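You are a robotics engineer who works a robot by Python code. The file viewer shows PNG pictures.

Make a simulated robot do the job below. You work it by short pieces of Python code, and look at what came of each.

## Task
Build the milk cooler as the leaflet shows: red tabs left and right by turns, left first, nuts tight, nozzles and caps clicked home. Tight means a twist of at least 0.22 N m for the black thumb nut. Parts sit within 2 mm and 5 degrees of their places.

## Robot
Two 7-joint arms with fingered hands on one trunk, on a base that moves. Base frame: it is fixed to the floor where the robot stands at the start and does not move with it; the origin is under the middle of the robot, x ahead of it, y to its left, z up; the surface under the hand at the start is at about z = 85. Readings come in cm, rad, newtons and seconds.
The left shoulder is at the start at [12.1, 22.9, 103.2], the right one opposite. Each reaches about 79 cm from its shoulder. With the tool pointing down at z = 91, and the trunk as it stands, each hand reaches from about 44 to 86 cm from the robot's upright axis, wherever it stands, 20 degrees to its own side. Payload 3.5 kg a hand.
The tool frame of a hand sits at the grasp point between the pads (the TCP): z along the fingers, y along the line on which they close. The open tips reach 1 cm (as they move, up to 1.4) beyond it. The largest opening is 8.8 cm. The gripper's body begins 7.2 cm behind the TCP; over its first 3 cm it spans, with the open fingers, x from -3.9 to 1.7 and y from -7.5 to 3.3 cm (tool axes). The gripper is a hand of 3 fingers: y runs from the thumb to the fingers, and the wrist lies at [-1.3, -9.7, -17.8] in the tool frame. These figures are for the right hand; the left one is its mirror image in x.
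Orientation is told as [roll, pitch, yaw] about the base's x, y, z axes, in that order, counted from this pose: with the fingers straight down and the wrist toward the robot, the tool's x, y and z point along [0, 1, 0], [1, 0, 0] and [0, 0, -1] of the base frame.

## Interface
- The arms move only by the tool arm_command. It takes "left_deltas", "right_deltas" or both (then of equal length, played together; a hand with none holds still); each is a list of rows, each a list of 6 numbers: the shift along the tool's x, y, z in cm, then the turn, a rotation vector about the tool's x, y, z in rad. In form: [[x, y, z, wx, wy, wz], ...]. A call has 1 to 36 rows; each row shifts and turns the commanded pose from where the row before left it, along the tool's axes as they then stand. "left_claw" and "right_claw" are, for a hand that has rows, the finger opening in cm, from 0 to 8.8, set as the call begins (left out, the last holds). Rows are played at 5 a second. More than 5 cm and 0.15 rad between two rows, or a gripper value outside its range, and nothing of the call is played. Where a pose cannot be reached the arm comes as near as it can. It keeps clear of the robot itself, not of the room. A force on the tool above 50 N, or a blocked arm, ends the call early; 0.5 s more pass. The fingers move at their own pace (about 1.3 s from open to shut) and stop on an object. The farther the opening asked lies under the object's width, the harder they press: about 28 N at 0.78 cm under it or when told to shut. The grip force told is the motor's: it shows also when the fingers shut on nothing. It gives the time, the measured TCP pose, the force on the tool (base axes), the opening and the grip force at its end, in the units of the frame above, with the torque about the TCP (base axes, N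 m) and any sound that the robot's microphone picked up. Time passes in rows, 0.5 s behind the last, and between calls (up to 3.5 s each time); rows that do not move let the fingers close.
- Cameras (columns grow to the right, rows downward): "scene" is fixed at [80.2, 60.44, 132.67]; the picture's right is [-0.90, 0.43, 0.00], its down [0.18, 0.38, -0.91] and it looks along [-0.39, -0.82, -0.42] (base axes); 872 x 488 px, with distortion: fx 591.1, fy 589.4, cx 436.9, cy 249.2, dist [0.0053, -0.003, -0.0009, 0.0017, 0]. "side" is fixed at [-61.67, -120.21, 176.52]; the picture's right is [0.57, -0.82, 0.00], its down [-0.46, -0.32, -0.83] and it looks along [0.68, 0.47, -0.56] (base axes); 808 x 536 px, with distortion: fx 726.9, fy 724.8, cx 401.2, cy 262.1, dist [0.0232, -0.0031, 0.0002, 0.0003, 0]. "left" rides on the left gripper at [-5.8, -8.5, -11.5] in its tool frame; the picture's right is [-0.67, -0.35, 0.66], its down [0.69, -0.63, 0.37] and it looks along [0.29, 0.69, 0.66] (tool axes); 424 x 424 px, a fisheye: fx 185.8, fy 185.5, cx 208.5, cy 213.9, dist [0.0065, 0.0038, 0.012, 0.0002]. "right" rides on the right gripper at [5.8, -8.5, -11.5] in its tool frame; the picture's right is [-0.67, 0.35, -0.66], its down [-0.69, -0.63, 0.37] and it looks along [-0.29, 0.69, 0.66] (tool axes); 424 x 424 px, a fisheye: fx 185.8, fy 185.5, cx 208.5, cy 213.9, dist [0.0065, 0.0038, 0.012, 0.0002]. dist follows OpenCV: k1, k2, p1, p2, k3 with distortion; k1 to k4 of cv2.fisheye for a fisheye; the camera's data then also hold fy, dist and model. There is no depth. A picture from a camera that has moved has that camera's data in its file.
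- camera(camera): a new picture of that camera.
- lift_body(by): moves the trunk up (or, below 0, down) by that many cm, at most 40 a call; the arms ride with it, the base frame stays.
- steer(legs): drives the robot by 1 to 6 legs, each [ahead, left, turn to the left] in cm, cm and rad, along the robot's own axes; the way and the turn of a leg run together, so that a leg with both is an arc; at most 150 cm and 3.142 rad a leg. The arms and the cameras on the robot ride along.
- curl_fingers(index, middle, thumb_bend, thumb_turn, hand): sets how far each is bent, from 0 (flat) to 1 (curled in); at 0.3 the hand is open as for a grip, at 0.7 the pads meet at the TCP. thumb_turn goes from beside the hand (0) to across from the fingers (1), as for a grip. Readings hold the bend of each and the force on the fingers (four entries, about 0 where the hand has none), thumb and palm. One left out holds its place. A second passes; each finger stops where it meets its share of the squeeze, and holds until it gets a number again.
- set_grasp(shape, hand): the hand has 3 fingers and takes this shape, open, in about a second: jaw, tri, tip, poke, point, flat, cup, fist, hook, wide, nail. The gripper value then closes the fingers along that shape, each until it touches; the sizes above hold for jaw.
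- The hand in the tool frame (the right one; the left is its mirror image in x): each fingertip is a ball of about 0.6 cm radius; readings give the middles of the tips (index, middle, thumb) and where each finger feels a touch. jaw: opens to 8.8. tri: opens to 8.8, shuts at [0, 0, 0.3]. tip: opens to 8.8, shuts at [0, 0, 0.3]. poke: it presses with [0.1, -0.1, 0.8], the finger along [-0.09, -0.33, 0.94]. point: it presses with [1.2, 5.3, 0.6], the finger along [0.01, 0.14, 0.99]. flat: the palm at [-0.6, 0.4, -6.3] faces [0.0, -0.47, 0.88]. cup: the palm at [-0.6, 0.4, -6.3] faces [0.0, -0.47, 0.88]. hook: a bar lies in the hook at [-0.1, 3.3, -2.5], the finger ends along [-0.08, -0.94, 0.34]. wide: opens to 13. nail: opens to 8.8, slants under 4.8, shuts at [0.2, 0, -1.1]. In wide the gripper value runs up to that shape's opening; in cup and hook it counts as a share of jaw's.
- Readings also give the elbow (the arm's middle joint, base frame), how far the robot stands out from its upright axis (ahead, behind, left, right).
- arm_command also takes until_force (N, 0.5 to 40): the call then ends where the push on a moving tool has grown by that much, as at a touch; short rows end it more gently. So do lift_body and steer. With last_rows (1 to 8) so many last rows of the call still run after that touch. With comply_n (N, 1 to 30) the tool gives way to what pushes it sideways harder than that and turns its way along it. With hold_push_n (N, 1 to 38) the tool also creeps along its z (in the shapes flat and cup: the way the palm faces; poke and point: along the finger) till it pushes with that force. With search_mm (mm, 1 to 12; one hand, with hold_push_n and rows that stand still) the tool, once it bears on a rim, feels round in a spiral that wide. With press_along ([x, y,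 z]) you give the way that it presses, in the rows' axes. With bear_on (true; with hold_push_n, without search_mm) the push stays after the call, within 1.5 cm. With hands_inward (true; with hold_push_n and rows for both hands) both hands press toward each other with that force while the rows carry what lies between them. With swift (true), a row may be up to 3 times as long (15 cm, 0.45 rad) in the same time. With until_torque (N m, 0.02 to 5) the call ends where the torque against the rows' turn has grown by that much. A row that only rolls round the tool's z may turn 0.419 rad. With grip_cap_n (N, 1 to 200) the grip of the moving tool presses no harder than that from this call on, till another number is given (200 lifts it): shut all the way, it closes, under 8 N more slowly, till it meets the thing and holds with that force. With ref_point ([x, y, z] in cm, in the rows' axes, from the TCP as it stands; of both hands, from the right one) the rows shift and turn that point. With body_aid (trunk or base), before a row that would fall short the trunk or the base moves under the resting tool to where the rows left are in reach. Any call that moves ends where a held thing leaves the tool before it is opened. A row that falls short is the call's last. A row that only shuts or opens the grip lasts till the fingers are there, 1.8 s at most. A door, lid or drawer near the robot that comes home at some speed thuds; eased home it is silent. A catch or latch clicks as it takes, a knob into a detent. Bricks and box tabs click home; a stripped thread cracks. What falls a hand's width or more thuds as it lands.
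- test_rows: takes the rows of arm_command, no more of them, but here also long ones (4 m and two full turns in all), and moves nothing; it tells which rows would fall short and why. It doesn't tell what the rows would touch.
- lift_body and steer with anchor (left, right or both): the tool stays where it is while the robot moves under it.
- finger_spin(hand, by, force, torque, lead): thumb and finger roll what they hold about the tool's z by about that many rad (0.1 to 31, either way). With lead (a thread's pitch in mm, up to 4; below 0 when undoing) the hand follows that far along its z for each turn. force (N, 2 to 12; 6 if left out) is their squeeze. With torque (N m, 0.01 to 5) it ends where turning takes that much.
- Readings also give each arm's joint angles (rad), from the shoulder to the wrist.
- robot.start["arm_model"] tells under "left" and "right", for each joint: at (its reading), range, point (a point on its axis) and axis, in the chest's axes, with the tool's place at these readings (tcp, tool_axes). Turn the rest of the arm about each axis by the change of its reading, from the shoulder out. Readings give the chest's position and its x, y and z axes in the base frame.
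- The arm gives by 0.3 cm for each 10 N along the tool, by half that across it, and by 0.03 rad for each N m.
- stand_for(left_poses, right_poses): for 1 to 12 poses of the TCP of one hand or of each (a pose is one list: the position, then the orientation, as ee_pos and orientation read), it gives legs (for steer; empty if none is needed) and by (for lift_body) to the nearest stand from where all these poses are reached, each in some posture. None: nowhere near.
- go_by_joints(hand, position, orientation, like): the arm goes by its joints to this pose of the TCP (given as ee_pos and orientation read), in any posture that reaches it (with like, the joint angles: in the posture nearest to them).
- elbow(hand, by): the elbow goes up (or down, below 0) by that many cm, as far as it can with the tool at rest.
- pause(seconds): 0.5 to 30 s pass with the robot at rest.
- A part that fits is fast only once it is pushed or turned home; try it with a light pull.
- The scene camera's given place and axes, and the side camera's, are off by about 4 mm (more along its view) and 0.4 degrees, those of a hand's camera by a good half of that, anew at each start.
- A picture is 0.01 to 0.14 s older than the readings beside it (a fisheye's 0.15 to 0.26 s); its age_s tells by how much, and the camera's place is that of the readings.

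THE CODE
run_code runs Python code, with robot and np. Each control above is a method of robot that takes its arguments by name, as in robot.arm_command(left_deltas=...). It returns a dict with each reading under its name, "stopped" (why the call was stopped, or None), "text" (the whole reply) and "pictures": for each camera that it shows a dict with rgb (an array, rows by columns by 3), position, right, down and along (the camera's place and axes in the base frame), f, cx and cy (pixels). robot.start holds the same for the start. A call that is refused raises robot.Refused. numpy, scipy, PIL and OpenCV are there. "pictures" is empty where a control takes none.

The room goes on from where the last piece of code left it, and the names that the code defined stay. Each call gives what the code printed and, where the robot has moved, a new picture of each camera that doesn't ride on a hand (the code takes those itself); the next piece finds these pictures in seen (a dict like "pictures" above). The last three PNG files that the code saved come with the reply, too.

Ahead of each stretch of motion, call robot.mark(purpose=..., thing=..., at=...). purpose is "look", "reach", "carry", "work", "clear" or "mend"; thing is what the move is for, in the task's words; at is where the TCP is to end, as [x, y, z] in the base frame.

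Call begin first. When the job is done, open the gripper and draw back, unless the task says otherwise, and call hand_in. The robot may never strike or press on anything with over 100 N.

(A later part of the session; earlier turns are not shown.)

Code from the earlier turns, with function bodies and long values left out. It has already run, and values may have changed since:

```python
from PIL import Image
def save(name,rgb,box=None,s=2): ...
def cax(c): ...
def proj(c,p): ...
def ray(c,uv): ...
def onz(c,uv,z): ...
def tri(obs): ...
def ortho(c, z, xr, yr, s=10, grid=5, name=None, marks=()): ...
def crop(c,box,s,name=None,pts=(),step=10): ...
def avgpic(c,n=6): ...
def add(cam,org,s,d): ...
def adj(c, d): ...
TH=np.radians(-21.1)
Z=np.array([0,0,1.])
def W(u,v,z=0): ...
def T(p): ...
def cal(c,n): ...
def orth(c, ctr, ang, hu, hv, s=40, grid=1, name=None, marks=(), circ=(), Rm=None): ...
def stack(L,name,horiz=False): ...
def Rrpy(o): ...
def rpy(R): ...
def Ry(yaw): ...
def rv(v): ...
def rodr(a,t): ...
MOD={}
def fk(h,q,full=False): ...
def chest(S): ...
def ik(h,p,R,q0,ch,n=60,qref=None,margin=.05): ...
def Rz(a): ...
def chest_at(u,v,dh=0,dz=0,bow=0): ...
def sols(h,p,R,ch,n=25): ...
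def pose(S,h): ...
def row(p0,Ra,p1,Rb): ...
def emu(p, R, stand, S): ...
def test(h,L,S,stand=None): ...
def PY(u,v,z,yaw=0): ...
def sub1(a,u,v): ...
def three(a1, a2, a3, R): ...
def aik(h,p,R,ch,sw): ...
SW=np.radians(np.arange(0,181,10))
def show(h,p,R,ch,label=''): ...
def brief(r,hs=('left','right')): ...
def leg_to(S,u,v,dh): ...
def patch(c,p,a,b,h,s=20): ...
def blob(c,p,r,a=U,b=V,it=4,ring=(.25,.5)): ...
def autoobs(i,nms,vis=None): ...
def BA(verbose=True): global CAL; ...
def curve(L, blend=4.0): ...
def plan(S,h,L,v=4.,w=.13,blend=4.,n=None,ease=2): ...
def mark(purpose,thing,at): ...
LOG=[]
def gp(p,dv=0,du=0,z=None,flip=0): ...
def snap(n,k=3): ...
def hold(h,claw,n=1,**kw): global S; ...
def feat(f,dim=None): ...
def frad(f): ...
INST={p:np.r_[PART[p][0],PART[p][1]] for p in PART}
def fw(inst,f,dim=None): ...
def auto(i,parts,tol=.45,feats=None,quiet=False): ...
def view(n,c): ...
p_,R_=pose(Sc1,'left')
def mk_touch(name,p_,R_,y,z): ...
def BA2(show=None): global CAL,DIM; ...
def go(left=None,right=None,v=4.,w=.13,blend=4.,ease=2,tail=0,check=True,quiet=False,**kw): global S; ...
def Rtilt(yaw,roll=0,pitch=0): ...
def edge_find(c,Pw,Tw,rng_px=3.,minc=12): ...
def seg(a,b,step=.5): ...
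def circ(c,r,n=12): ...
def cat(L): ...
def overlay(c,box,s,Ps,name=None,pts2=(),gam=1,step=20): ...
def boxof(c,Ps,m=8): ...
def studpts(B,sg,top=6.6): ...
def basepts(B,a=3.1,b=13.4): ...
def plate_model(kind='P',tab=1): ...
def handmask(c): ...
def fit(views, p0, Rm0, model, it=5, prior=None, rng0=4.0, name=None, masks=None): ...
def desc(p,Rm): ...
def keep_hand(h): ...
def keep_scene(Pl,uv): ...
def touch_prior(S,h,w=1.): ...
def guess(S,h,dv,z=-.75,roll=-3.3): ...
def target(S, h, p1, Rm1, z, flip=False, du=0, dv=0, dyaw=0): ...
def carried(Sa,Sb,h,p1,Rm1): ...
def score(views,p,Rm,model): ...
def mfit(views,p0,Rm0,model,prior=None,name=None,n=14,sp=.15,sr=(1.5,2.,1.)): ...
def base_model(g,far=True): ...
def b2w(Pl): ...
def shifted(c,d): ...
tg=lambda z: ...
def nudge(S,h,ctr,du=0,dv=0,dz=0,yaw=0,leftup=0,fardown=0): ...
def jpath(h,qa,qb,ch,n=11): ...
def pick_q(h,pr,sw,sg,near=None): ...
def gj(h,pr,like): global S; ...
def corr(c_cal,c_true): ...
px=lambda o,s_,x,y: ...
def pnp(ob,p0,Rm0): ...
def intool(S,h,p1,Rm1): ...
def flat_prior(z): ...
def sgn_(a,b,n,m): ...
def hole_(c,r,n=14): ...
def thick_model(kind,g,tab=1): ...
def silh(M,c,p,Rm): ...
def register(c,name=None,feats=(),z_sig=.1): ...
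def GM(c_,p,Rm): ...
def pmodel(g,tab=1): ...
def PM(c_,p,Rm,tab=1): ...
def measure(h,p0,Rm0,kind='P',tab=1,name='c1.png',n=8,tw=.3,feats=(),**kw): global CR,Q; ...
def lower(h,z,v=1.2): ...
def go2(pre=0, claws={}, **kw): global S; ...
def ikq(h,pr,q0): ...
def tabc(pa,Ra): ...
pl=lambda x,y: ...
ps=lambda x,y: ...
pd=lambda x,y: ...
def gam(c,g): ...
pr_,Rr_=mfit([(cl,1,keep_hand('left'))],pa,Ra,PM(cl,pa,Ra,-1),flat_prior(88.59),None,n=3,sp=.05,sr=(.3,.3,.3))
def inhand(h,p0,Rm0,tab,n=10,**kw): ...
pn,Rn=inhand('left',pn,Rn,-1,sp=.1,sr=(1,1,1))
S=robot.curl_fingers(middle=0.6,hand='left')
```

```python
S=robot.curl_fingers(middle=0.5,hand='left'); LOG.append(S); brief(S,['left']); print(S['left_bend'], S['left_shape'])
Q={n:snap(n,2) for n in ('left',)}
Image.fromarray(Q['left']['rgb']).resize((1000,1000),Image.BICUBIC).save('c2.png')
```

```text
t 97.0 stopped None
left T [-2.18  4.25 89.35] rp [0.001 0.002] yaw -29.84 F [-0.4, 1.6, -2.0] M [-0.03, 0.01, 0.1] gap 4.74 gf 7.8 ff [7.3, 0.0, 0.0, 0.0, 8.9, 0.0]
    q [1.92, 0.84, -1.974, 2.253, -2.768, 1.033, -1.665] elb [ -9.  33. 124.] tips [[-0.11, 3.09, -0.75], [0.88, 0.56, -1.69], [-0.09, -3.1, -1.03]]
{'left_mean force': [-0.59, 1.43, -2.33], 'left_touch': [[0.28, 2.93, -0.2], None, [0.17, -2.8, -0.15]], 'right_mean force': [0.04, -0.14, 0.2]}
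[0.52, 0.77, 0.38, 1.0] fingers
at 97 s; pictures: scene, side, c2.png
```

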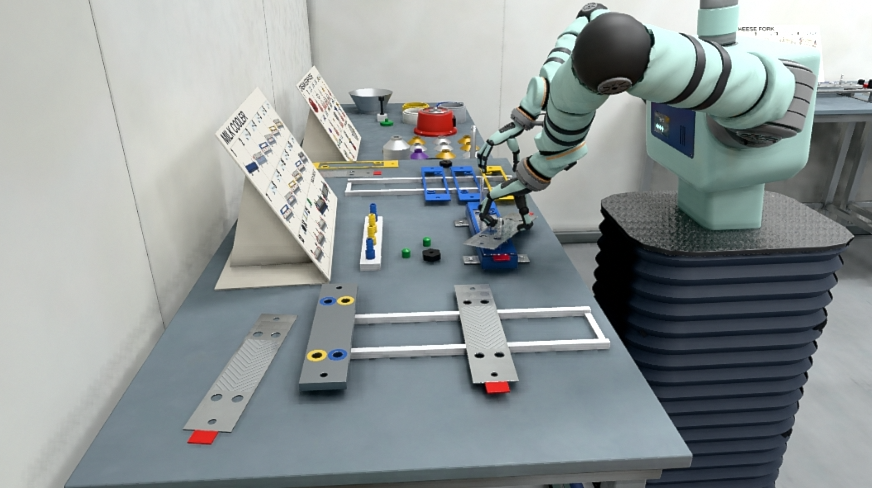

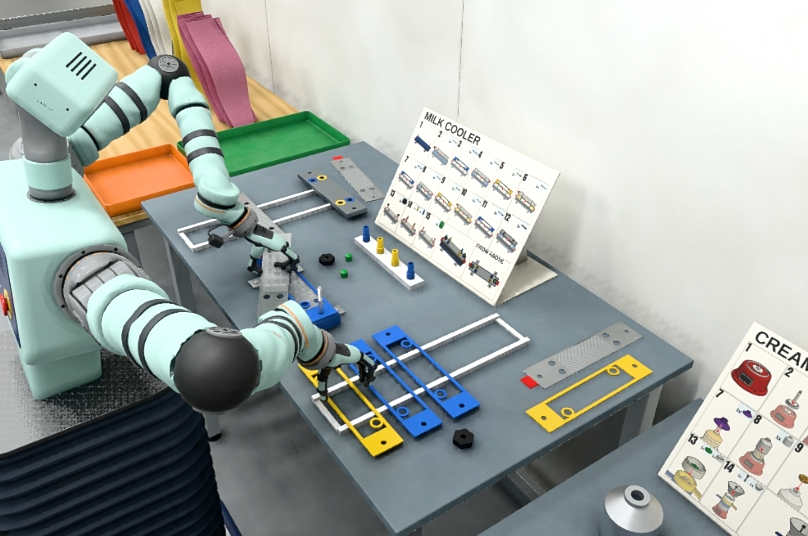

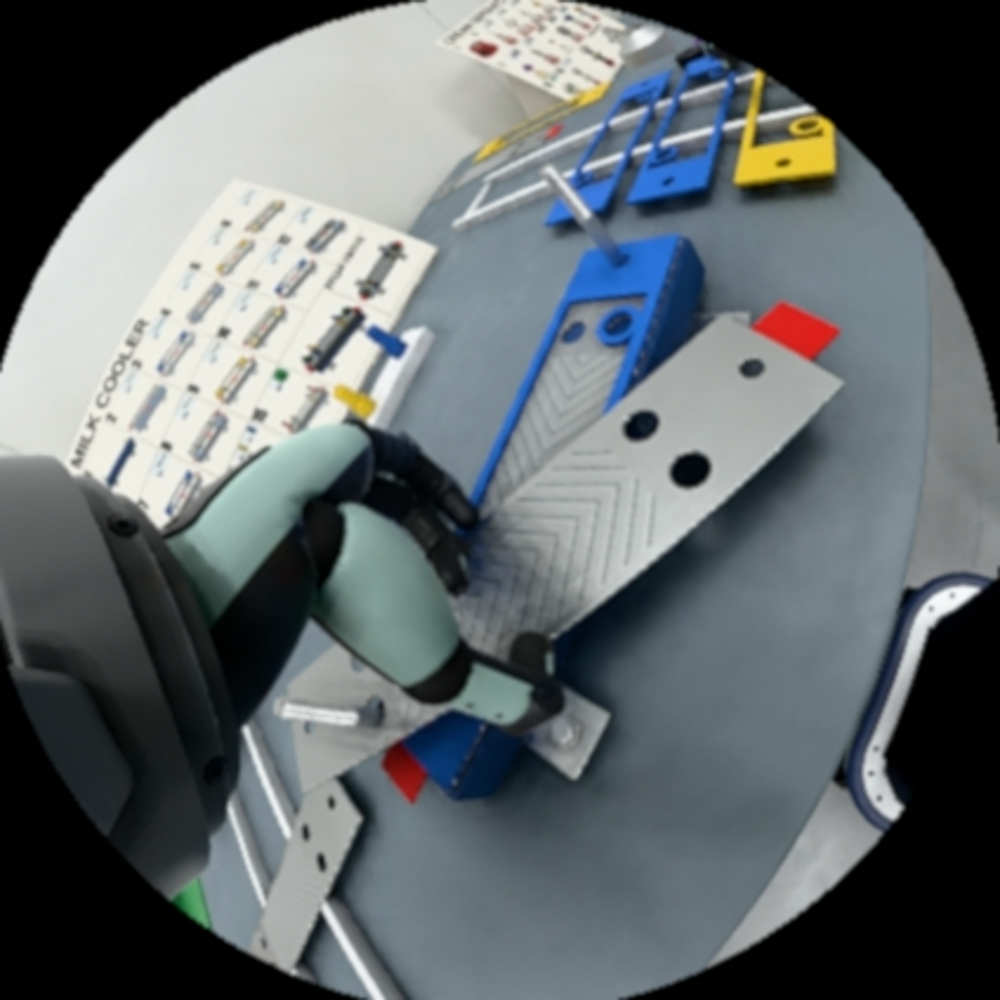

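```python
S=robot.curl_fingers(middle=0.5,hand='left'); LOG.append(S); brief(S,['left']); print(S['left_bend'], S['left_shape'])
pn2,Rn2=inhand('left',pn,Rn,-1) if False else (None,None)
desc(pn,Rn); desc(pr_,Rr_)
Q={n:snap(n,2) for n in ('left',)}
Image.fromarray(Q['left']['rgb']).resize((1000,1000),Image.BICUBIC).save('c2.png')
```

```text
t 98.3 stopped None
left T [-2.3   4.25 89.36] rp [0.001 0.002] yaw -29.84 F [-1.9, 2.7, 0.3] M [0.02, 0.0, 0.15] gap 4.73 gf 13.3 ff [10.6, 3.1, 0.1, 0.0, 13.0, 0.0]
    q [1.922, 0.84, -1.974, 2.255, -2.768, 1.033, -1.665] elb [ -9.  33. 124.] tips [[-0.09, 3.33, -0.74], [0.86, 1.44, -1.0], [-0.3, -2.86, -0.82]]
{'left_mean force': [-1.14, 2.01, -1.5], 'left_touch': [[0.26, 3.16, -0.27], [1.3, 1.64, -0.41], [0.11, -2.6, -0.09]], 'right_mean force': [0.09, 0.09, 0.12]}
[0.5, 0.71, 0.39, 0.99] fingers
centre [-1.996  4.366 89.395] holes [ 3.556 14.312 90.875] [-7.549 -5.58  87.915] yaw -29.17  left-up 7.40  far-down 0.63
centre [-1.964  4.508 88.531] holes [ 3.813 14.436 88.552] [-7.742 -5.42  88.51 ] yaw -30.20  left-up 0.11  far-down 0.07
at 98 s; pictures: scene, side, c2.png
```

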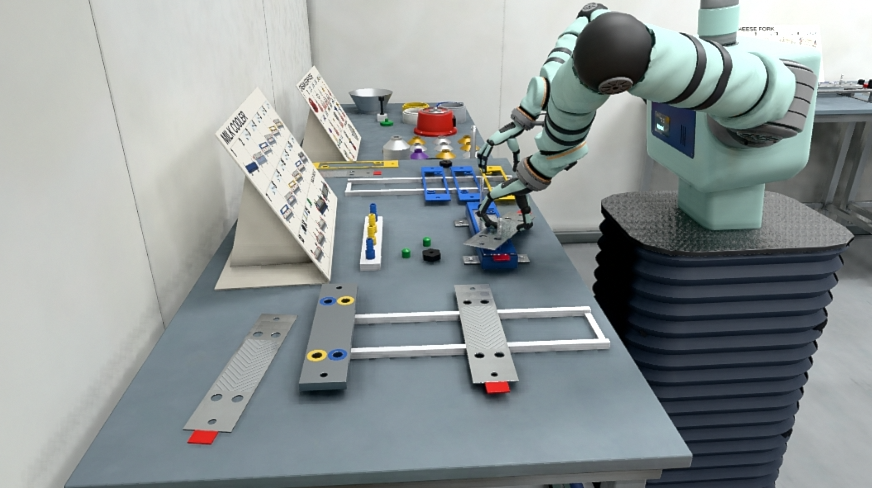

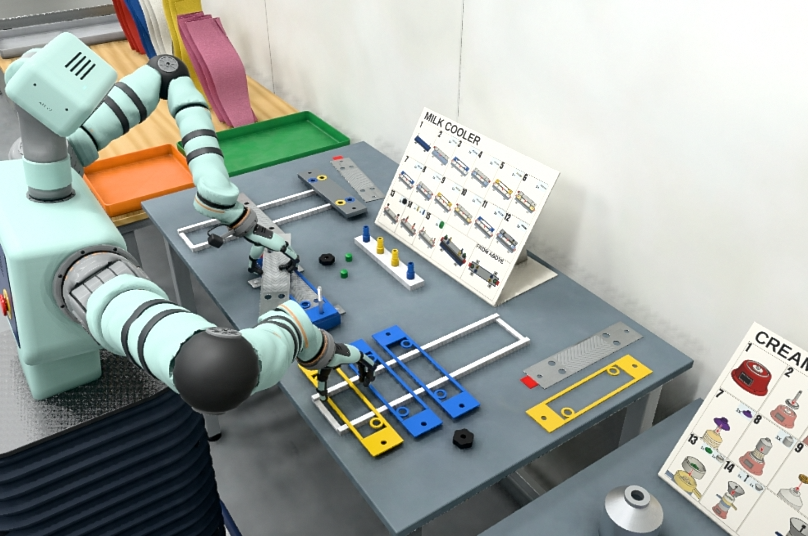

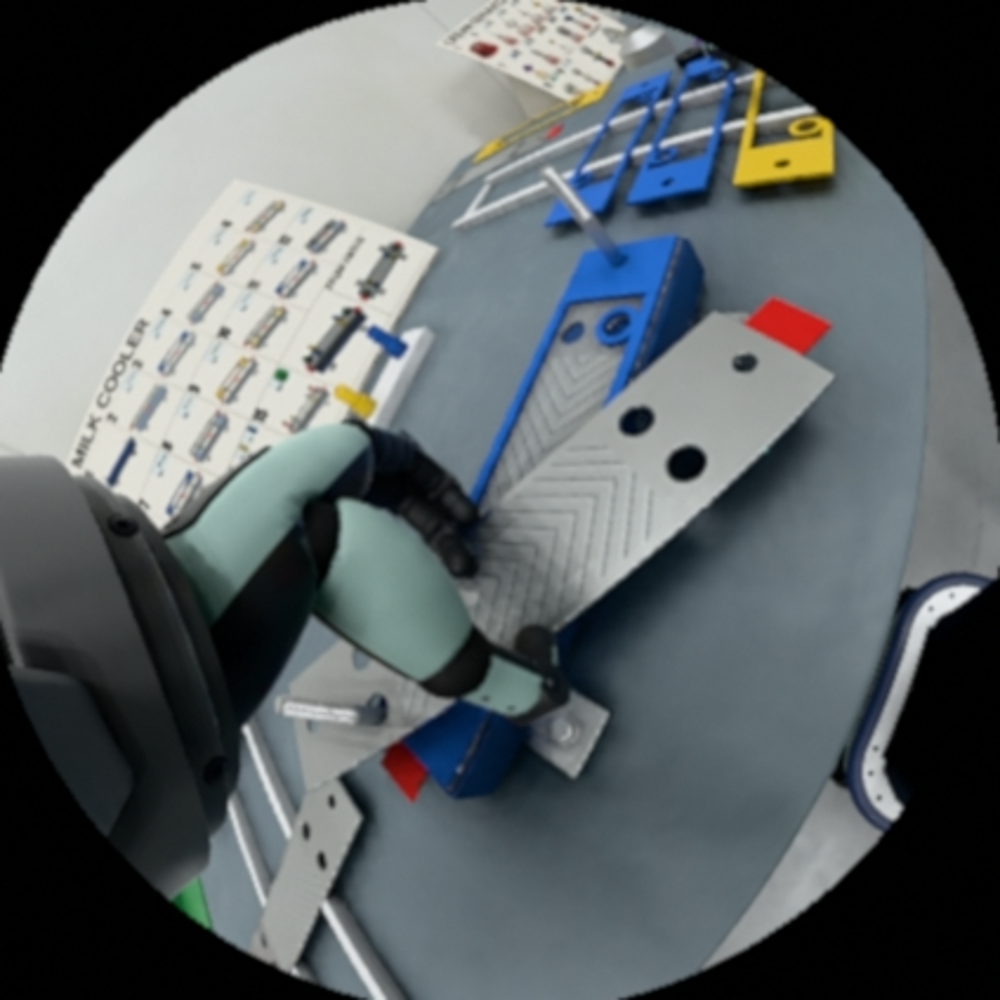

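```python
pn2,Rn2=inhand('left',pn,Rn,-1,n=12,sr=(3.,2.,1.5))
```

```text
scores [117, 117, 117, 117, 117, 117, 96, 93, 91, 40, 34, 29]
centre [-1.824  4.281 89.461] holes [ 3.603 14.301 90.91 ] [-7.252 -5.738 88.011] yaw -28.44  left-up 7.25  far-down -0.35
fit 0.19 [145]
in tool: centre [ 0.269  0.397 -0.101] long axis [ 0.992 -0.024 -0.125] across [ 0.024  1.    -0.008]
at 98 s; pictures: c1.png
```

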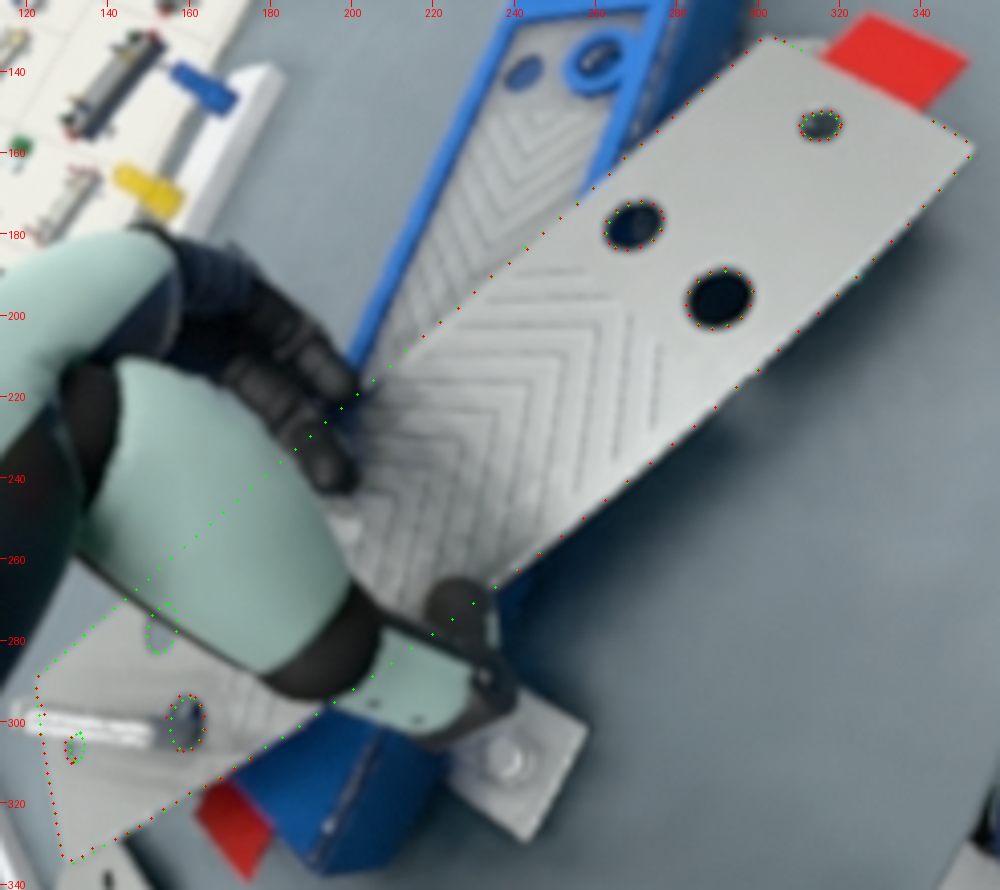

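```python
def port_err(p,Rm):
    q=p+7.2*Rm[:,1]-1.344*Rm[:,0]; return T(q), (T(q)-T(fw(INST['St'],'L')))[:2]
print(port_err(pn2,Rn2))
Sa=S
tg=nudge(S,'left',pn2,du=-.36,dv=.22,dz=1.0)
mark('mend','second plate (tab right)',tg[0])
go(left=[tg],v=.35,ease=1,tail=2)
p_,R_=carried(Sa,S,'left',pn2,Rn2)
pn3,Rn3=inhand('left',p_,R_,-1,n=14,sr=(4.,2.,1.5)); print(port_err(pn3,Rn3))
```

```text
(array([ 0.396, 11.203, 90.361]), array([ 0.331, -0.195]))
rows 5
t 99.2 stopped stopped in row 3 (left hand): the held thing left the tool; the commanded pose is now the measured one
left T [-2.    4.29 89.46] rp [0.003 0.002] yaw -30.12 F [0.1, 0.5, -0.1] M [-0.02, -0.02, 0.01] gap 3.0 gf 0.0 ff [0.1, 0.1, 0.0, 0.1, 0.0, 0.1]
    q [1.923, 0.841, -1.972, 2.253, -2.761, 1.028, -1.67] elb [ -9.  33. 125.] tips [[-0.2, 2.15, -0.94], [0.85, 1.99, -0.37], [-0.1, -2.41, -1.11]]
{"left joints allow a turn about the tool's z of": [2.967, -5.934], 'stopped in row 3 (left hand)': 'the held thing left the tool; the commanded pose is now the measured one'}
Traceback (most recent call last):
  File "code77", line 8, in <module>
    go(left=[tg],v=.35,ease=1,tail=2)
    ~~^^^^^^^^^^^^^^^^^^^^^^^^^^^^^^^
  File "code23", line 43, in go
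    if S['stopped'] and 'until_force' not in kw and 'until_torque' not in kw: raise RuntimeError(S['stopped'])
                                                                              ^^^^^^^^^^^^^^^^^^^^^^^^^^^^^^^^
RuntimeError: stopped in row 3 (left hand): the held thing left the tool; the commanded pose is now the measured one
at 99 s; pictures: scene, side
```

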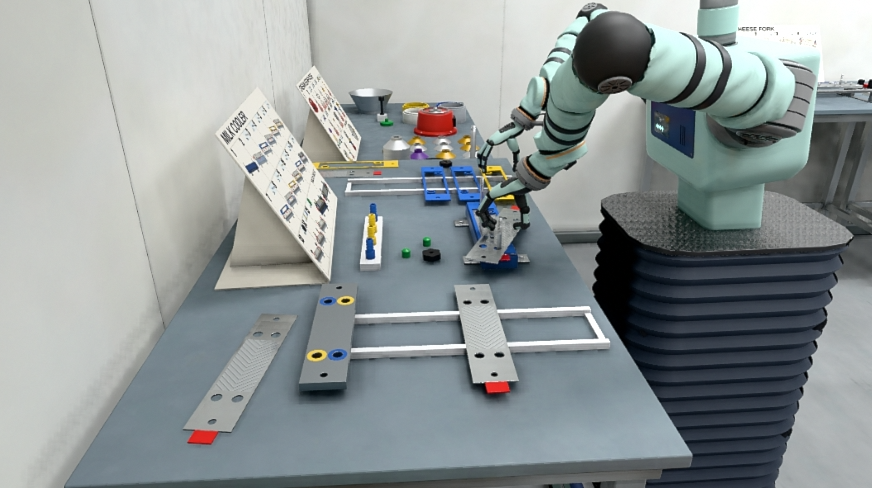

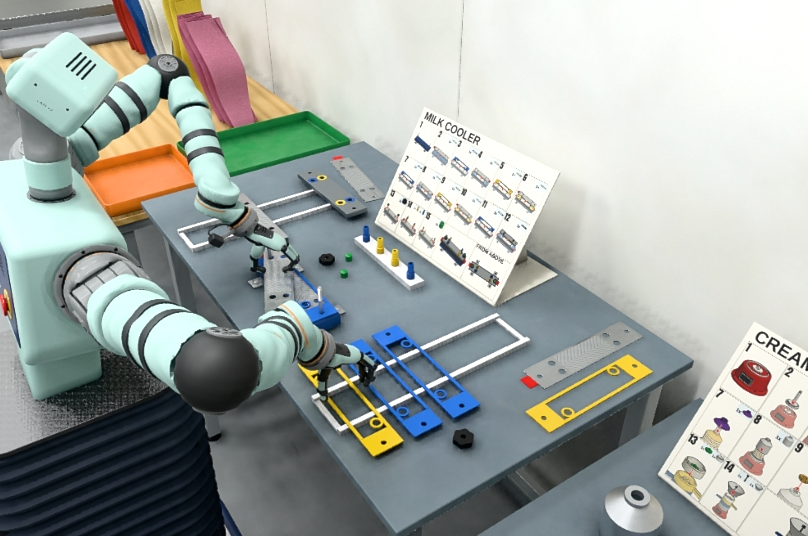

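```python
Q={n:snap(n,3) for n in ('left','scene','right')}
Image.fromarray(Q['left']['rgb']).resize((1000,1000),Image.BICUBIC).save('c2.png')
crop(Q['scene'],(430,180,560,290),7,'c3.png',step=10)
Image.fromarray(Q['right']['rgb']).resize((1000,1000),Image.BICUBIC).save('c1.png')
```

```text
at 99 s; pictures: c2.png, c3.png, c1.png
```

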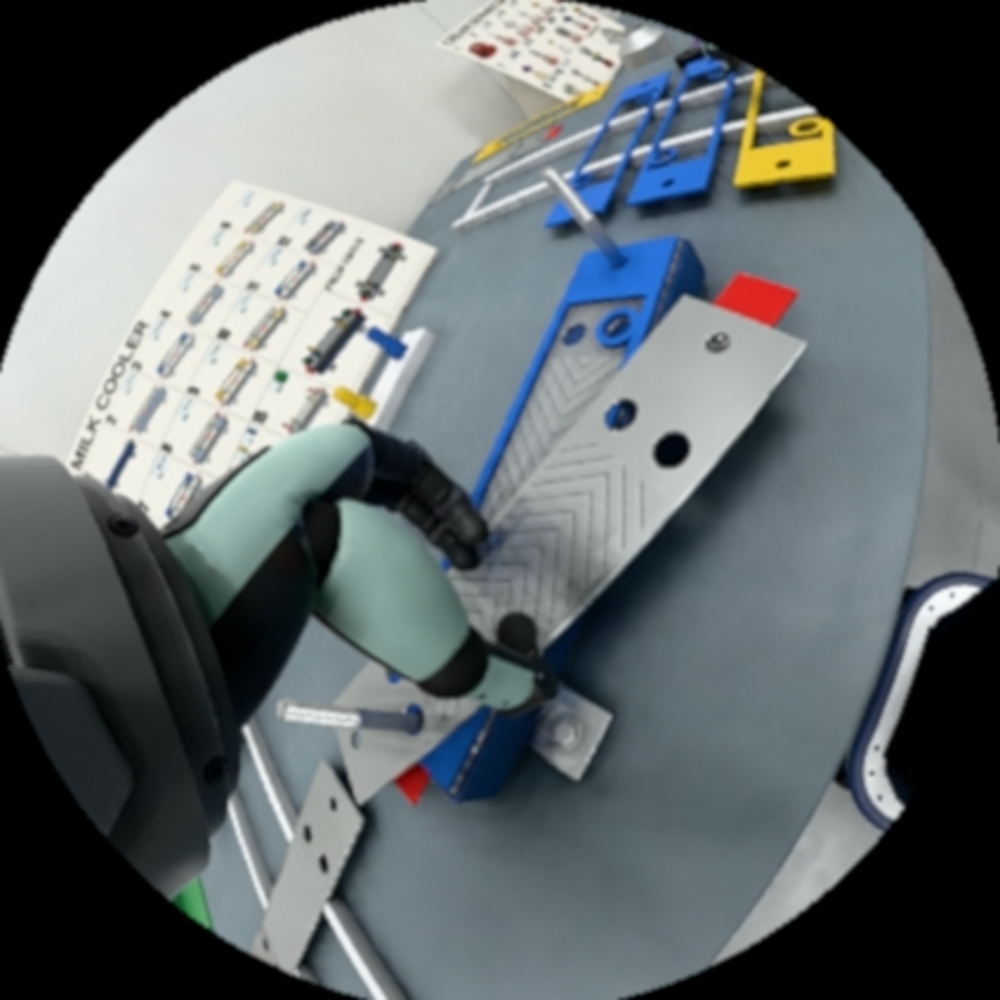

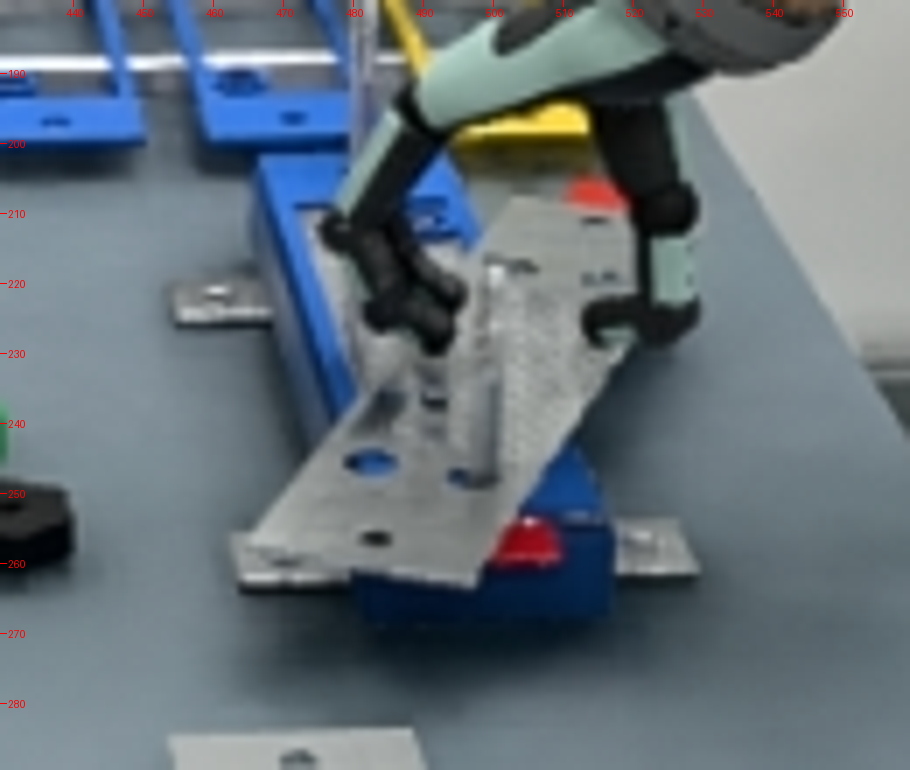

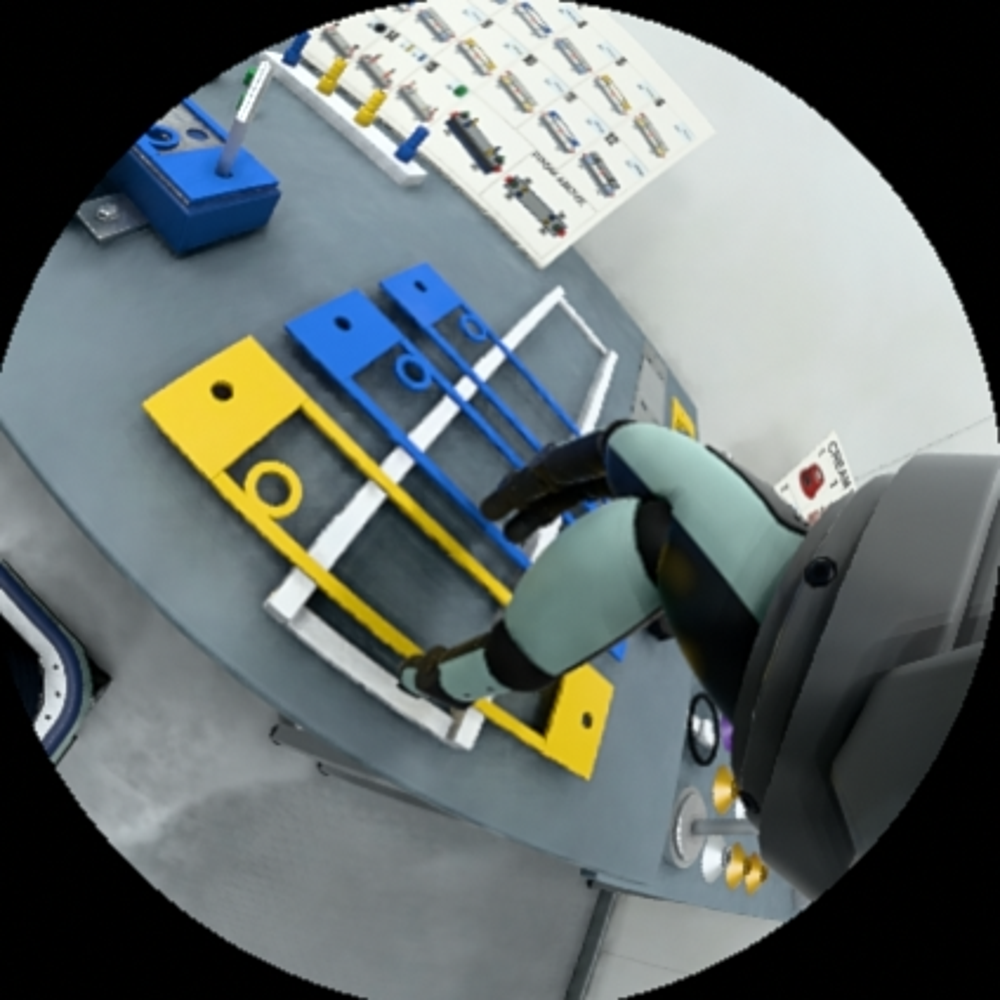

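```python
a=np.radians(-21); p0=W(-1.2,4.2,88.53); R0=Rz(TH+a)
cL=register(cal(Q['left'],'left'))
pA,RA=mfit([(cL,1,keep_hand('left'))],p0,R0,PM(cL,p0,R0,-1),flat_prior(88.55),'c1.png',n=16,sp=.25,sr=(.2,.2,1.5)); print(port_err(pA,RA))
for r in LOG:
    for h in ('left','right'):
        if r.get(h+'_touch') and any(t is not None for t in r[h+'_touch']) and r.get(h+'_shape')=='jaw':
            print(r['time_s'],h,T(r[h+'_ee_pos']).round(1),np.round(r[h+'_orientation'],2),r[h+'_finger_gap'],r[h+'_finger forces'],r[h+'_touch'],r[h+'_fingertips'])
```

```text
camera shift u,v,z -0.019 0.216 -0.12 rot mrad [-0.2  0.3  0.8] 29 0
scores [117, 117, 117, 117, 117, 117, 117, 117, 70, 47, 41, 41, 39, 39, 39, 36]
centre [-1.44   4.323 88.447] holes [ 3.297 14.788 88.484] [-6.176 -6.141 88.409] yaw -24.35  left-up 0.19  far-down 0.08
fit 0.23 [149]
(array([ 0.305, 11.437, 88.472]), array([0.239, 0.04 ]))
12.7 left [15.6 31.2 86.6] [-0.   -0.   -0.35] 5.47 [8.6, 4.4, 0.0, 0.0, 13.5, 0.0] [[-0.5, 2.98, 0.42], [0.93, 3.0, 0.31], [-0.03, -2.78, 0.37]] [[-0.56, 3.33, 0.45], [0.92, 3.37, 0.23], [0.03, -3.21, 0.33]]
17.5 left [16.4 31.5 85.9] [-0.   -0.   -0.42] 7.41 [0.0, 0.6, 0.1, 0.0, 0.0, 0.0] [None, [0.82, 4.27, 0.96], None] [[-0.46, 4.11, 0.3], [0.83, 4.14, 0.33], [0.16, -4.25, 0.3]]
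19.0 left [16.2 31.6 86. ] [-0.   -0.   -0.42] 4.26 [12.6, 2.1, 0.1, 0.0, 16.3, 0.0] [[-0.57, 2.95, -0.74], [0.82, 2.98, -0.97], [-0.03, -2.81, -0.29]] [[-0.55, 2.77, 0.32], [0.92, 2.28, 0.34], [0.0, -3.03, 0.26]]
23.7 left [ 0.1  0.6 95.9] [ 0.    0.07 -0.35] 4.13 [13.3, 1.7, 0.1, 0.0, 14.6, 0.0] [[-0.64, 2.99, -0.9], [0.87, 3.04, -0.97], [-0.08, -2.8, -0.58]] [[-0.55, 2.77, 0.32], [0.92, 2.28, 0.34], [-0.08, -2.85, 0.22]]
25.5 left [-0.   0.6 93.8] [-0.02  0.08 -0.35] 3.92 [12.5, 2.0, 0.0, 0.0, 14.2, 0.1] [[-0.62, 2.89, -1.04], [0.82, 2.92, -0.99], [-0.02, -2.82, -1.18]] [[-0.47, 2.71, 0.31], [0.92, 2.28, 0.34], [0.06, -2.59, 0.16]]
26.9 left [ 0.   0.5 94.4] [-0.04 -0.05 -0.33] 3.92 [12.2, 2.3, 0.1, 0.0, 14.5, 0.1] [[-0.58, 2.89, -1.0], [0.93, 2.99, -1.04], [-0.04, -2.73, -1.32]] [[-0.47, 2.71, 0.31], [0.93, 2.2, 0.21], [-0.08, -2.54, 0.23]]
28.9 left [ 0.1  0.3 92.4] [-0.07 -0.04 -0.33] 3.92 [11.6, 3.0, 0.0, 0.0, 14.7, 0.0] [[-0.61, 2.94, -1.08], [1.0, 2.96, -0.86], [-0.03, -2.92, -1.25]] [[-0.47, 2.71, 0.31], [0.93, 2.2, 0.21], [-0.01, -2.64, 0.16]]
30.3 left [ 0.   0.4 91.7] [-0.01 -0.05 -0.34] 3.93 [12.1, 2.4, 0.0, 0.1, 14.4, 0.0] [[-0.64, 2.93, -1.12], [0.87, 3.03, -1.03], [0.04, -2.75, -1.32]] [[-0.47, 2.71, 0.31], [0.93, 2.2, 0.21], [-0.01, -2.64, 0.16]]
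32.3 left [-0.   0.5 89.1] [-0.03 -0.04 -0.33] 3.9 [12.6, 2.2, 0.0, 0.0, 15.9, 0.1] [[-0.67, 2.92, -1.13], [0.96, 3.02, -1.01], [-0.12, -2.85, -0.96]] [[-0.57, 2.46, 0.39], [0.93, 2.2, 0.21], [-0.15, -2.6, 0.21]]
50.4 right [ 19.7 -32.8  86.3] [-0.   -0.04 -0.16] 6.65 [0.0, 0.0, 0.1, 0.0, 1.1, 0.1] [None, None, [0.31, -4.33, 0.92]] [[0.54, 3.83, 0.41], [-0.94, 3.81, 0.28], [-0.01, -3.89, 0.31]]
51.6 right [ 19.7 -32.8  86.2] [-0.   -0.05 -0.16] 5.26 [2.4, 0.2, 0.1, 0.0, 5.0, 0.0] [[0.63, 2.84, -0.41], None, [0.12, -3.21, 0.27]] [[0.45, 3.08, 0.4], [-0.95, 3.07, 0.32], [0.03, -3.35, 0.24]]
53.5 right [ 19.8 -32.6  90. ] [-0.01 -0.05 -0.16] 4.61 [3.4, 0.0, 0.0, 0.0, 3.4, 0.0] [[0.57, 2.94, -0.92], None, [-0.01, -2.71, -0.38]] [[0.5, 2.88, 0.34], [-0.9, 2.81, 0.28], [-0.08, -3.05, 0.2]]
58.4 right [-0.2 -0.5 95.5] [ 0.01  0.02 -0.36] 4.55 [4.0, 0.2, 0.0, 0.0, 3.9, 0.0] [[0.61, 2.98, -0.92], None, [0.01, -2.82, -0.53]] [[0.5, 2.88, 0.34], [-0.86, 2.69, 0.3], [0.01, -2.91, 0.27]]
59.7 right [ 0.  -0.3 94.7] [-0.03  0.06 -0.43] 4.55 [4.0, 0.1, 0.0, 0.0, 4.0, 0.0] [[0.64, 2.99, -0.89], None, [0.02, -2.86, -0.54]] [[0.5, 2.88, 0.34], [-0.86, 2.69, 0.3], [0.01, -2.91, 0.27]]
61.4 right [-0.1 -0.3 93. ] [-0.03  0.06 -0.43] 4.55 [4.0, 0.1, 0.0, 0.0, 3.9, 0.0] [[0.61, 3.02, -0.97], None, [0.02, -2.85, -0.43]] [[0.5, 2.88, 0.34], [-0.86, 2.69, 0.3], [0.01, -2.91, 0.27]]
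63.3 right [-0.  -0.4 89.3] [-0.03  0.05 -0.43] 4.19 [7.9, 0.3, 0.0, 0.0, 4.6, 0.0] [[0.68, 2.93, 0.55], None, [0.12, -2.85, -1.17]] [[0.6, 2.64, 0.27], [-0.87, 2.48, 0.32], [0.0, -2.8, 0.14]]
70.5 left [-2.1 33.9 86. ] [0.  0.  2.8] 4.5 [9.5, 0.6, 0.0, 0.0, 9.3, 0.0] [[-0.62, 3.13, -0.54], [0.95, 3.12, -0.74], [-0.02, -2.76, -0.29]] [[-0.5, 2.89, 0.28], [0.91, 2.62, 0.27], [0.04, -3.01, 0.31]]
77.0 left [-0.   0.2 96.3] [-0.    0.04 -0.35] 3.52 [7.2, 0.0, 0.1, 0.0, 7.6, 0.0] [[-0.72, 2.88, -2.96], None, [-0.02, -2.32, -0.51]] [[-0.42, 2.17, 0.37], [0.91, 2.16, 0.35], [0.07, -2.48, 0.14]]
at 99 s; pictures: c1.png
```

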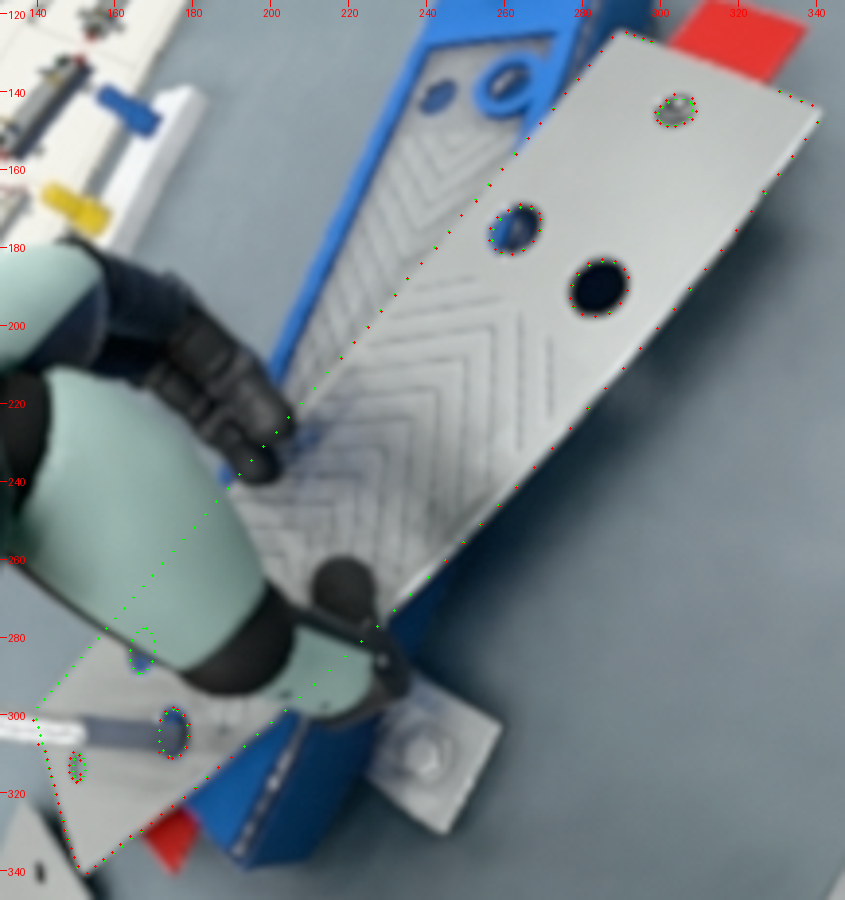

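```python
stL=fw(INST['St'],'L'); stR=fw(INST['St'],'R'); print(T(stL),T(stR))
def plate_at(yaw,z=88.47):
    Rm=Rz(TH+np.radians(yaw)); c=stL-7.2*Rm[:,1]+1.344*Rm[:,0]; c[2]=z; return c,Rm
def grip_on(c,Rm,s,zt=-1.05):
    R=Rm@np.array([[0,1,0],[1,0,0],[0,0,-1.]]).T
    return c+s*Rm[:,1]-zt*R[:,2],R
gL=grip_on(pA,RA,11.7); c31,R31=plate_at(-31); gL2=grip_on(c31,R31,11.7); gR=grip_on(c31,R31,-11.7)
up=lambda g,d:(g[0]+d*Z,g[1])
print(T(gL[0]),T(gL2[0]),T(gR[0]))
cF=np.r_[INST['St'][:2],96.0]; RF=Rz(INST['St'][3])
fL,fR=grip_on(cF,RF,11.7),grip_on(cF,RF,-11.7)
print(test('left',[up(pose(S,'left'),7),up(gL,9),gL,gL2,up(gL2,7.6),fL,up(fL,-5.5)],S)['text'])
print(test('right',[PY(-3,-33,94),PY(2,-20,98,-10),PY(-3,-9,98,-25),up(gR,5),gR,up(gR,7.6),fR,up(fR,-5.5)],S)['text'])
```

```text
[ 0.066 11.397 94.651] [  0.029 -11.576  94.651]
[ 3.385 14.986 87.435] [ 3.535 14.562 87.42 ] [-8.517 -5.495 87.42 ]
left hand would fall short: row 1, 2, 3, 4, 5, 6, 7 (row 1: joint 5 at its end (1 is at the shoulder); short by 3.5 cm and 0.0 rad; another posture of the arm reaches the last pose; with body_aid the robot looks for a place from which the rows are in reach)
left fingertips at the last pose, as now bent (base frame): [[25.0, -36.0, 88.4], [24.4, -36.8, 89.1], [21.2, -33.6, 88.3]]
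right hand would fall short: row 4, 5, 6, 7, 8 (row 4: the arm is stretched; short by 7.7 cm and 2.775 rad; the last pose is in reach with the trunk moved by -15.0 cm; with body_aid the robot looks for a place from which the rows are in reach)
right fingertips at the last pose, as now bent (base frame): [[26.9, -75.8, 89.9], [26.3, -74.5, 89.9], [19.8, -78.7, 89.8]]
at 99 s; pictures: scene, side
```

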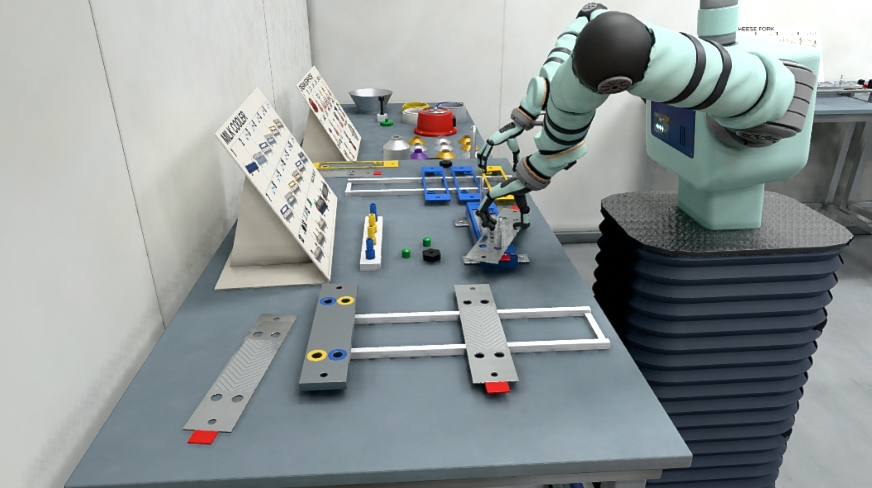

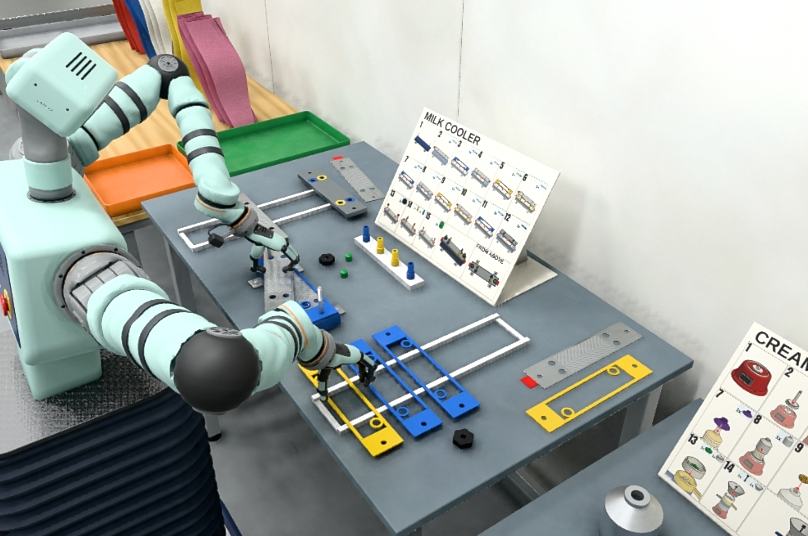

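```python
print(np.degrees(SW)); print(MOD['left']['rng'].round(2).tolist(), MOD['right']['rng'].round(2).tolist())
ch=chest(S)
PL_=[('cur',pose(S,'left')),('cur up',up(pose(S,'left'),7)),('gL up',up(gL,9)),('gL',gL),('gL2',gL2),('gL2 up',up(gL2,7.6)),('fL',fL),('fL dn',up(fL,-5.5))]
PR_=[('cur',pose(S,'right')),('gR up',up(gR,5)),('gR',gR),('gR lift',up(gR,7.6)),('fR',fR),('fR dn',up(fR,-5.5))]
for n_,g in PL_: show('left',*g,ch,n_)
for n_,g in PR_: show('right',*g,ch,n_)
```

```text
[  0.  10.  20.  30.  40.  50.  60.  70.  80.  90. 100. 110. 120. 130. 140. 150. 160. 170. 180.]
[[-1.15, 2.97], [-0.4, 2.57], [-2.57, 2.57], [0.03, 2.51], [-2.86, 2.86], [-2.86, 2.86], [-3.0, 3.0]] [[-1.15, 2.97], [-0.4, 2.57], [-2.57, 2.57], [0.03, 2.51], [-2.86, 2.86], [-2.86, 2.86], [-3.0, 3.0]]
cur                     | 22334420........... | 22334420...........
cur up                  | 23455542........... | 23455542...........
gL up                   | 023333333333331.... | 022....02333331....
gL                      | 3444444444444420... | 310....012233210...
gL2                     | 4444444444444420... | 20.....01333331....
gL2 up                  | 2344444444444310... | 220.....12444310...
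fL                      | 0...1222222222210.. | 0...1....01222210..
fL dn                   | 33333333333333310.. | 3320.0....0112210..
cur                     | ...12356876531..... | 33210...023531.....
gR up                   | .........010.....01 | ...........12222221
gR                      | .........2100...... | ...........13333322
gR lift                 | ..........10....010 | ...........22222210
fR                      | 0...1222222222210.. | 0...1....01222210..
fR dn                   | 33333333333333310.. | 3320.0....0112210..
at 99 s; pictures: none, as the robot has not moved
```

```python
p,R,pts,_=fk('left',np.array(S['left_joint angles']),True); print(T(ch[0]+ch[1]@p), [T(ch[0]+ch[1]@x).round(1) for x in pts])
print(pose(S,'left'), ch[1]@R)
for l in aik('left',*pose(S,'left'),ch,np.radians([-130,-60,0,40,70,90,125])): print(round(np.degrees(l[0])),l[1].round(2),round(l[2],2),T(l[3]).round(0))
```

```text
[-2.332  4.397 89.698] [array([-38.4,  17.3, 114.2]), array([-36.2,  23.2, 116.5]), array([-28.5,  26.9, 119.4]), array([ -8.9,  33.4, 124.6]), array([ -7.3,  25.8, 119. ]), array([-10.1,  10.3, 107.5]), array([ -7.2,   8.7, 103.1])]
(array([ 25.61, -27.8 ,  89.46]), array([[-0.058,  0.998, -0.001],
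       [-0.998, -0.058, -0.003],
       [-0.003,  0.001,  1.   ]])) [[ 0.78   0.626  0.001]
 [ 0.626 -0.78   0.   ]
 [ 0.001  0.001 -1.   ]]
0 [ 0.41 -0.17 -0.57  0.83 -1.95 -1.99 -0.23] 0.23 [-30.  16.  86.]
0 [ 0.41 -0.17 -0.57  0.83 -0.12  1.98  1.6 ] 0.23 [-30.  16.  86.]
40 [ 0.63  0.01 -1.13  0.83 -1.14 -2.32 -0.22] 0.41 [-24.  20.  88.]
40 [ 0.63  0.01 -1.13  0.83  0.29  2.32  1.21] 0.41 [-24.  20.  88.]
70 [ 0.84  0.05 -1.56  0.83 -0.29 -2.8   0.12] 0.06 [-20.  20.  90.]
70 [ 0.84  0.05 -1.56  0.83  0.37  2.8   0.78] 0.06 [-20.  20.  90.]
at 99 s; pictures: none, as the robot has not moved
```

```python
R0=np.array([[0,1,0],[1,0,0],[0,0,-1.]])
import types,dis,builtins
def used_globals():
    out={}
    def names(co):
        s={i.argval for i in dis.get_instructions(co) if i.opname=='LOAD_GLOBAL'}
        for c_ in co.co_consts:
            if isinstance(c_,types.CodeType): s|=names(c_)
        return s
    g_=globals()
    for k_,f_ in list(g_.items()):
        if isinstance(f_,types.FunctionType) and f_.__globals__ is g_:
            for n__ in names(f_.__code__):
                if n__ in g_ and not isinstance(g_[n__],(types.FunctionType,types.ModuleType,type)): out.setdefault(n__,[]).append(k_)
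    return out
for k_,v_ in used_globals().items(): print(k_,v_[:5])
gL=grip_on(pA,RA,11.7)
print(pose(S,'left')[1].round(2))
print(test('left',[up(pose(S,'left'),7),up(gL,9),gL,gL2,up(gL2,7.6),fL,up(fL,-5.5)],S)['text'])
print(test('right',[PY(-3,-33,94),PY(2,-20,98,-10),PY(-3,-9,98,-25),up(gR,5),gR,up(gR,7.6),fR,up(fR,-5.5)],S)['text'])
PL_=[('cur',pose(S,'left')),('cur up',up(pose(S,'left'),7)),('gL up',up(gL,9)),('gL',gL),('gL2',gL2),('gL2 up',up(gL2,7.6)),('fL',fL),('fL dn',up(fL,-5.5))]
PR_=[('cur',pose(S,'right')),('gR up',up(gR,5)),('gR',gR),('gR lift',up(gR,7.6)),('fR',fR),('fR dn',up(fR,-5.5))]
for n_,g in PL_: show('left',*g,ch,n_)
for n_,g in PR_: show('right',*g,ch,n_)
```

```text
robot ['avgpic', 'test', 'mark', 'go', 'hold']
OBS ['add']
fl ['res']
E ['res']
U ['W', 'T', 'target', 'register', 'nudge']
V ['W', 'T', 'target', 'register', 'nudge']
Z ['W', 'chest_at', 'aik', 'studpts', 'nudge']
O ['W', 'T']
CAL ['cal', 'BA', 'BA2']
R0 ['Rrpy', 'rpy']
MOD ['fk', 'ik', 'sols', 'aik']
cp_rel ['chest_at']
cR_rel ['chest_at']
TH ['chest_at', 'emu', 'PY', 'brief', 'leg_to']
rng ['sols', 'mfit']
Z0 ['aik']
SW ['show']
VIEWS ['autoobs', 'BA', 'auto', 'BA2', 'view']
X ['autoobs', 'BA']
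cams ['BA', 'BA2']
PART ['BA', 'gp', 'BA2']
OB ['BA']
sig ['BA', 'BA2']
S ['go', 'hold', 'measure', 'pick_q', 'gj']
LOG ['go', 'hold', 'gj', 'go2']
DIM ['feat', 'BA2', 'studpts', 'plate_model', 'desc']
FE ['feat', 'frad', 'auto', 'BA2']
INST ['auto', 'BA2', 'target', 'measure', 'b2w']
FREE ['BA2']
OB2 ['BA2']
PRI ['BA2']
LOOSE ['BA2']
PL ['plate_model']
PW ['plate_model', 'touch_prior']
CR ['measure']
Q ['measure']
G ['register']
GD ['GM']
PD ['PM']
stL ['plate_at']
[[ 0.78  0.63  0.  ]
 [ 0.63 -0.78  0.  ]
 [ 0.   -0.   -1.  ]]
every row is in reach
left fingertips at the last pose, as now bent (base frame): [[31.9, -22.6, 90.4], [32.2, -21.5, 89.7], [27.8, -20.9, 90.5]]
right hand would fall short: row 4, 5, 6 (row 4: the arm would meet the robot's body; short by 2.7 cm and 0.035 rad; another posture of the arm reaches the last pose; with body_aid the robot looks for a place from which the rows are in reach)
right fingertips at the last pose, as now bent (base frame): [[25.4, -44.2, 89.2], [24.9, -45.5, 89.2], [18.1, -41.9, 89.3]]
cur                     | 233333333333333210. | 2320....001222210..
cur up                  | .01333333333333210. | .012...01233333210.
gL up                   | 023333333333331.... | 022....02333331....
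gL                      | 3444444444444420... | 310....012233210...
gL2                     | 4444444444444420... | 20.....01333331....
gL2 up                  | 2344444444444310... | 220.....12444310...
fL                      | 0...1222222222210.. | 0...1....01222210..
fL dn                   | 33333333333333310.. | 3320.0....0112210..
cur                     | 0000000000000000... | 000....0000000.....
gR up                   | .........010.....01 | ...........12222221
gR                      | .........2100...... | ...........13333322
gR lift                 | ..........10....010 | ...........22222210
fR                      | 0...1222222222210.. | 0...1....01222210..
fR dn                   | 33333333333333310.. | 3320.0....0112210..
at 99 s; pictures: scene, side
```

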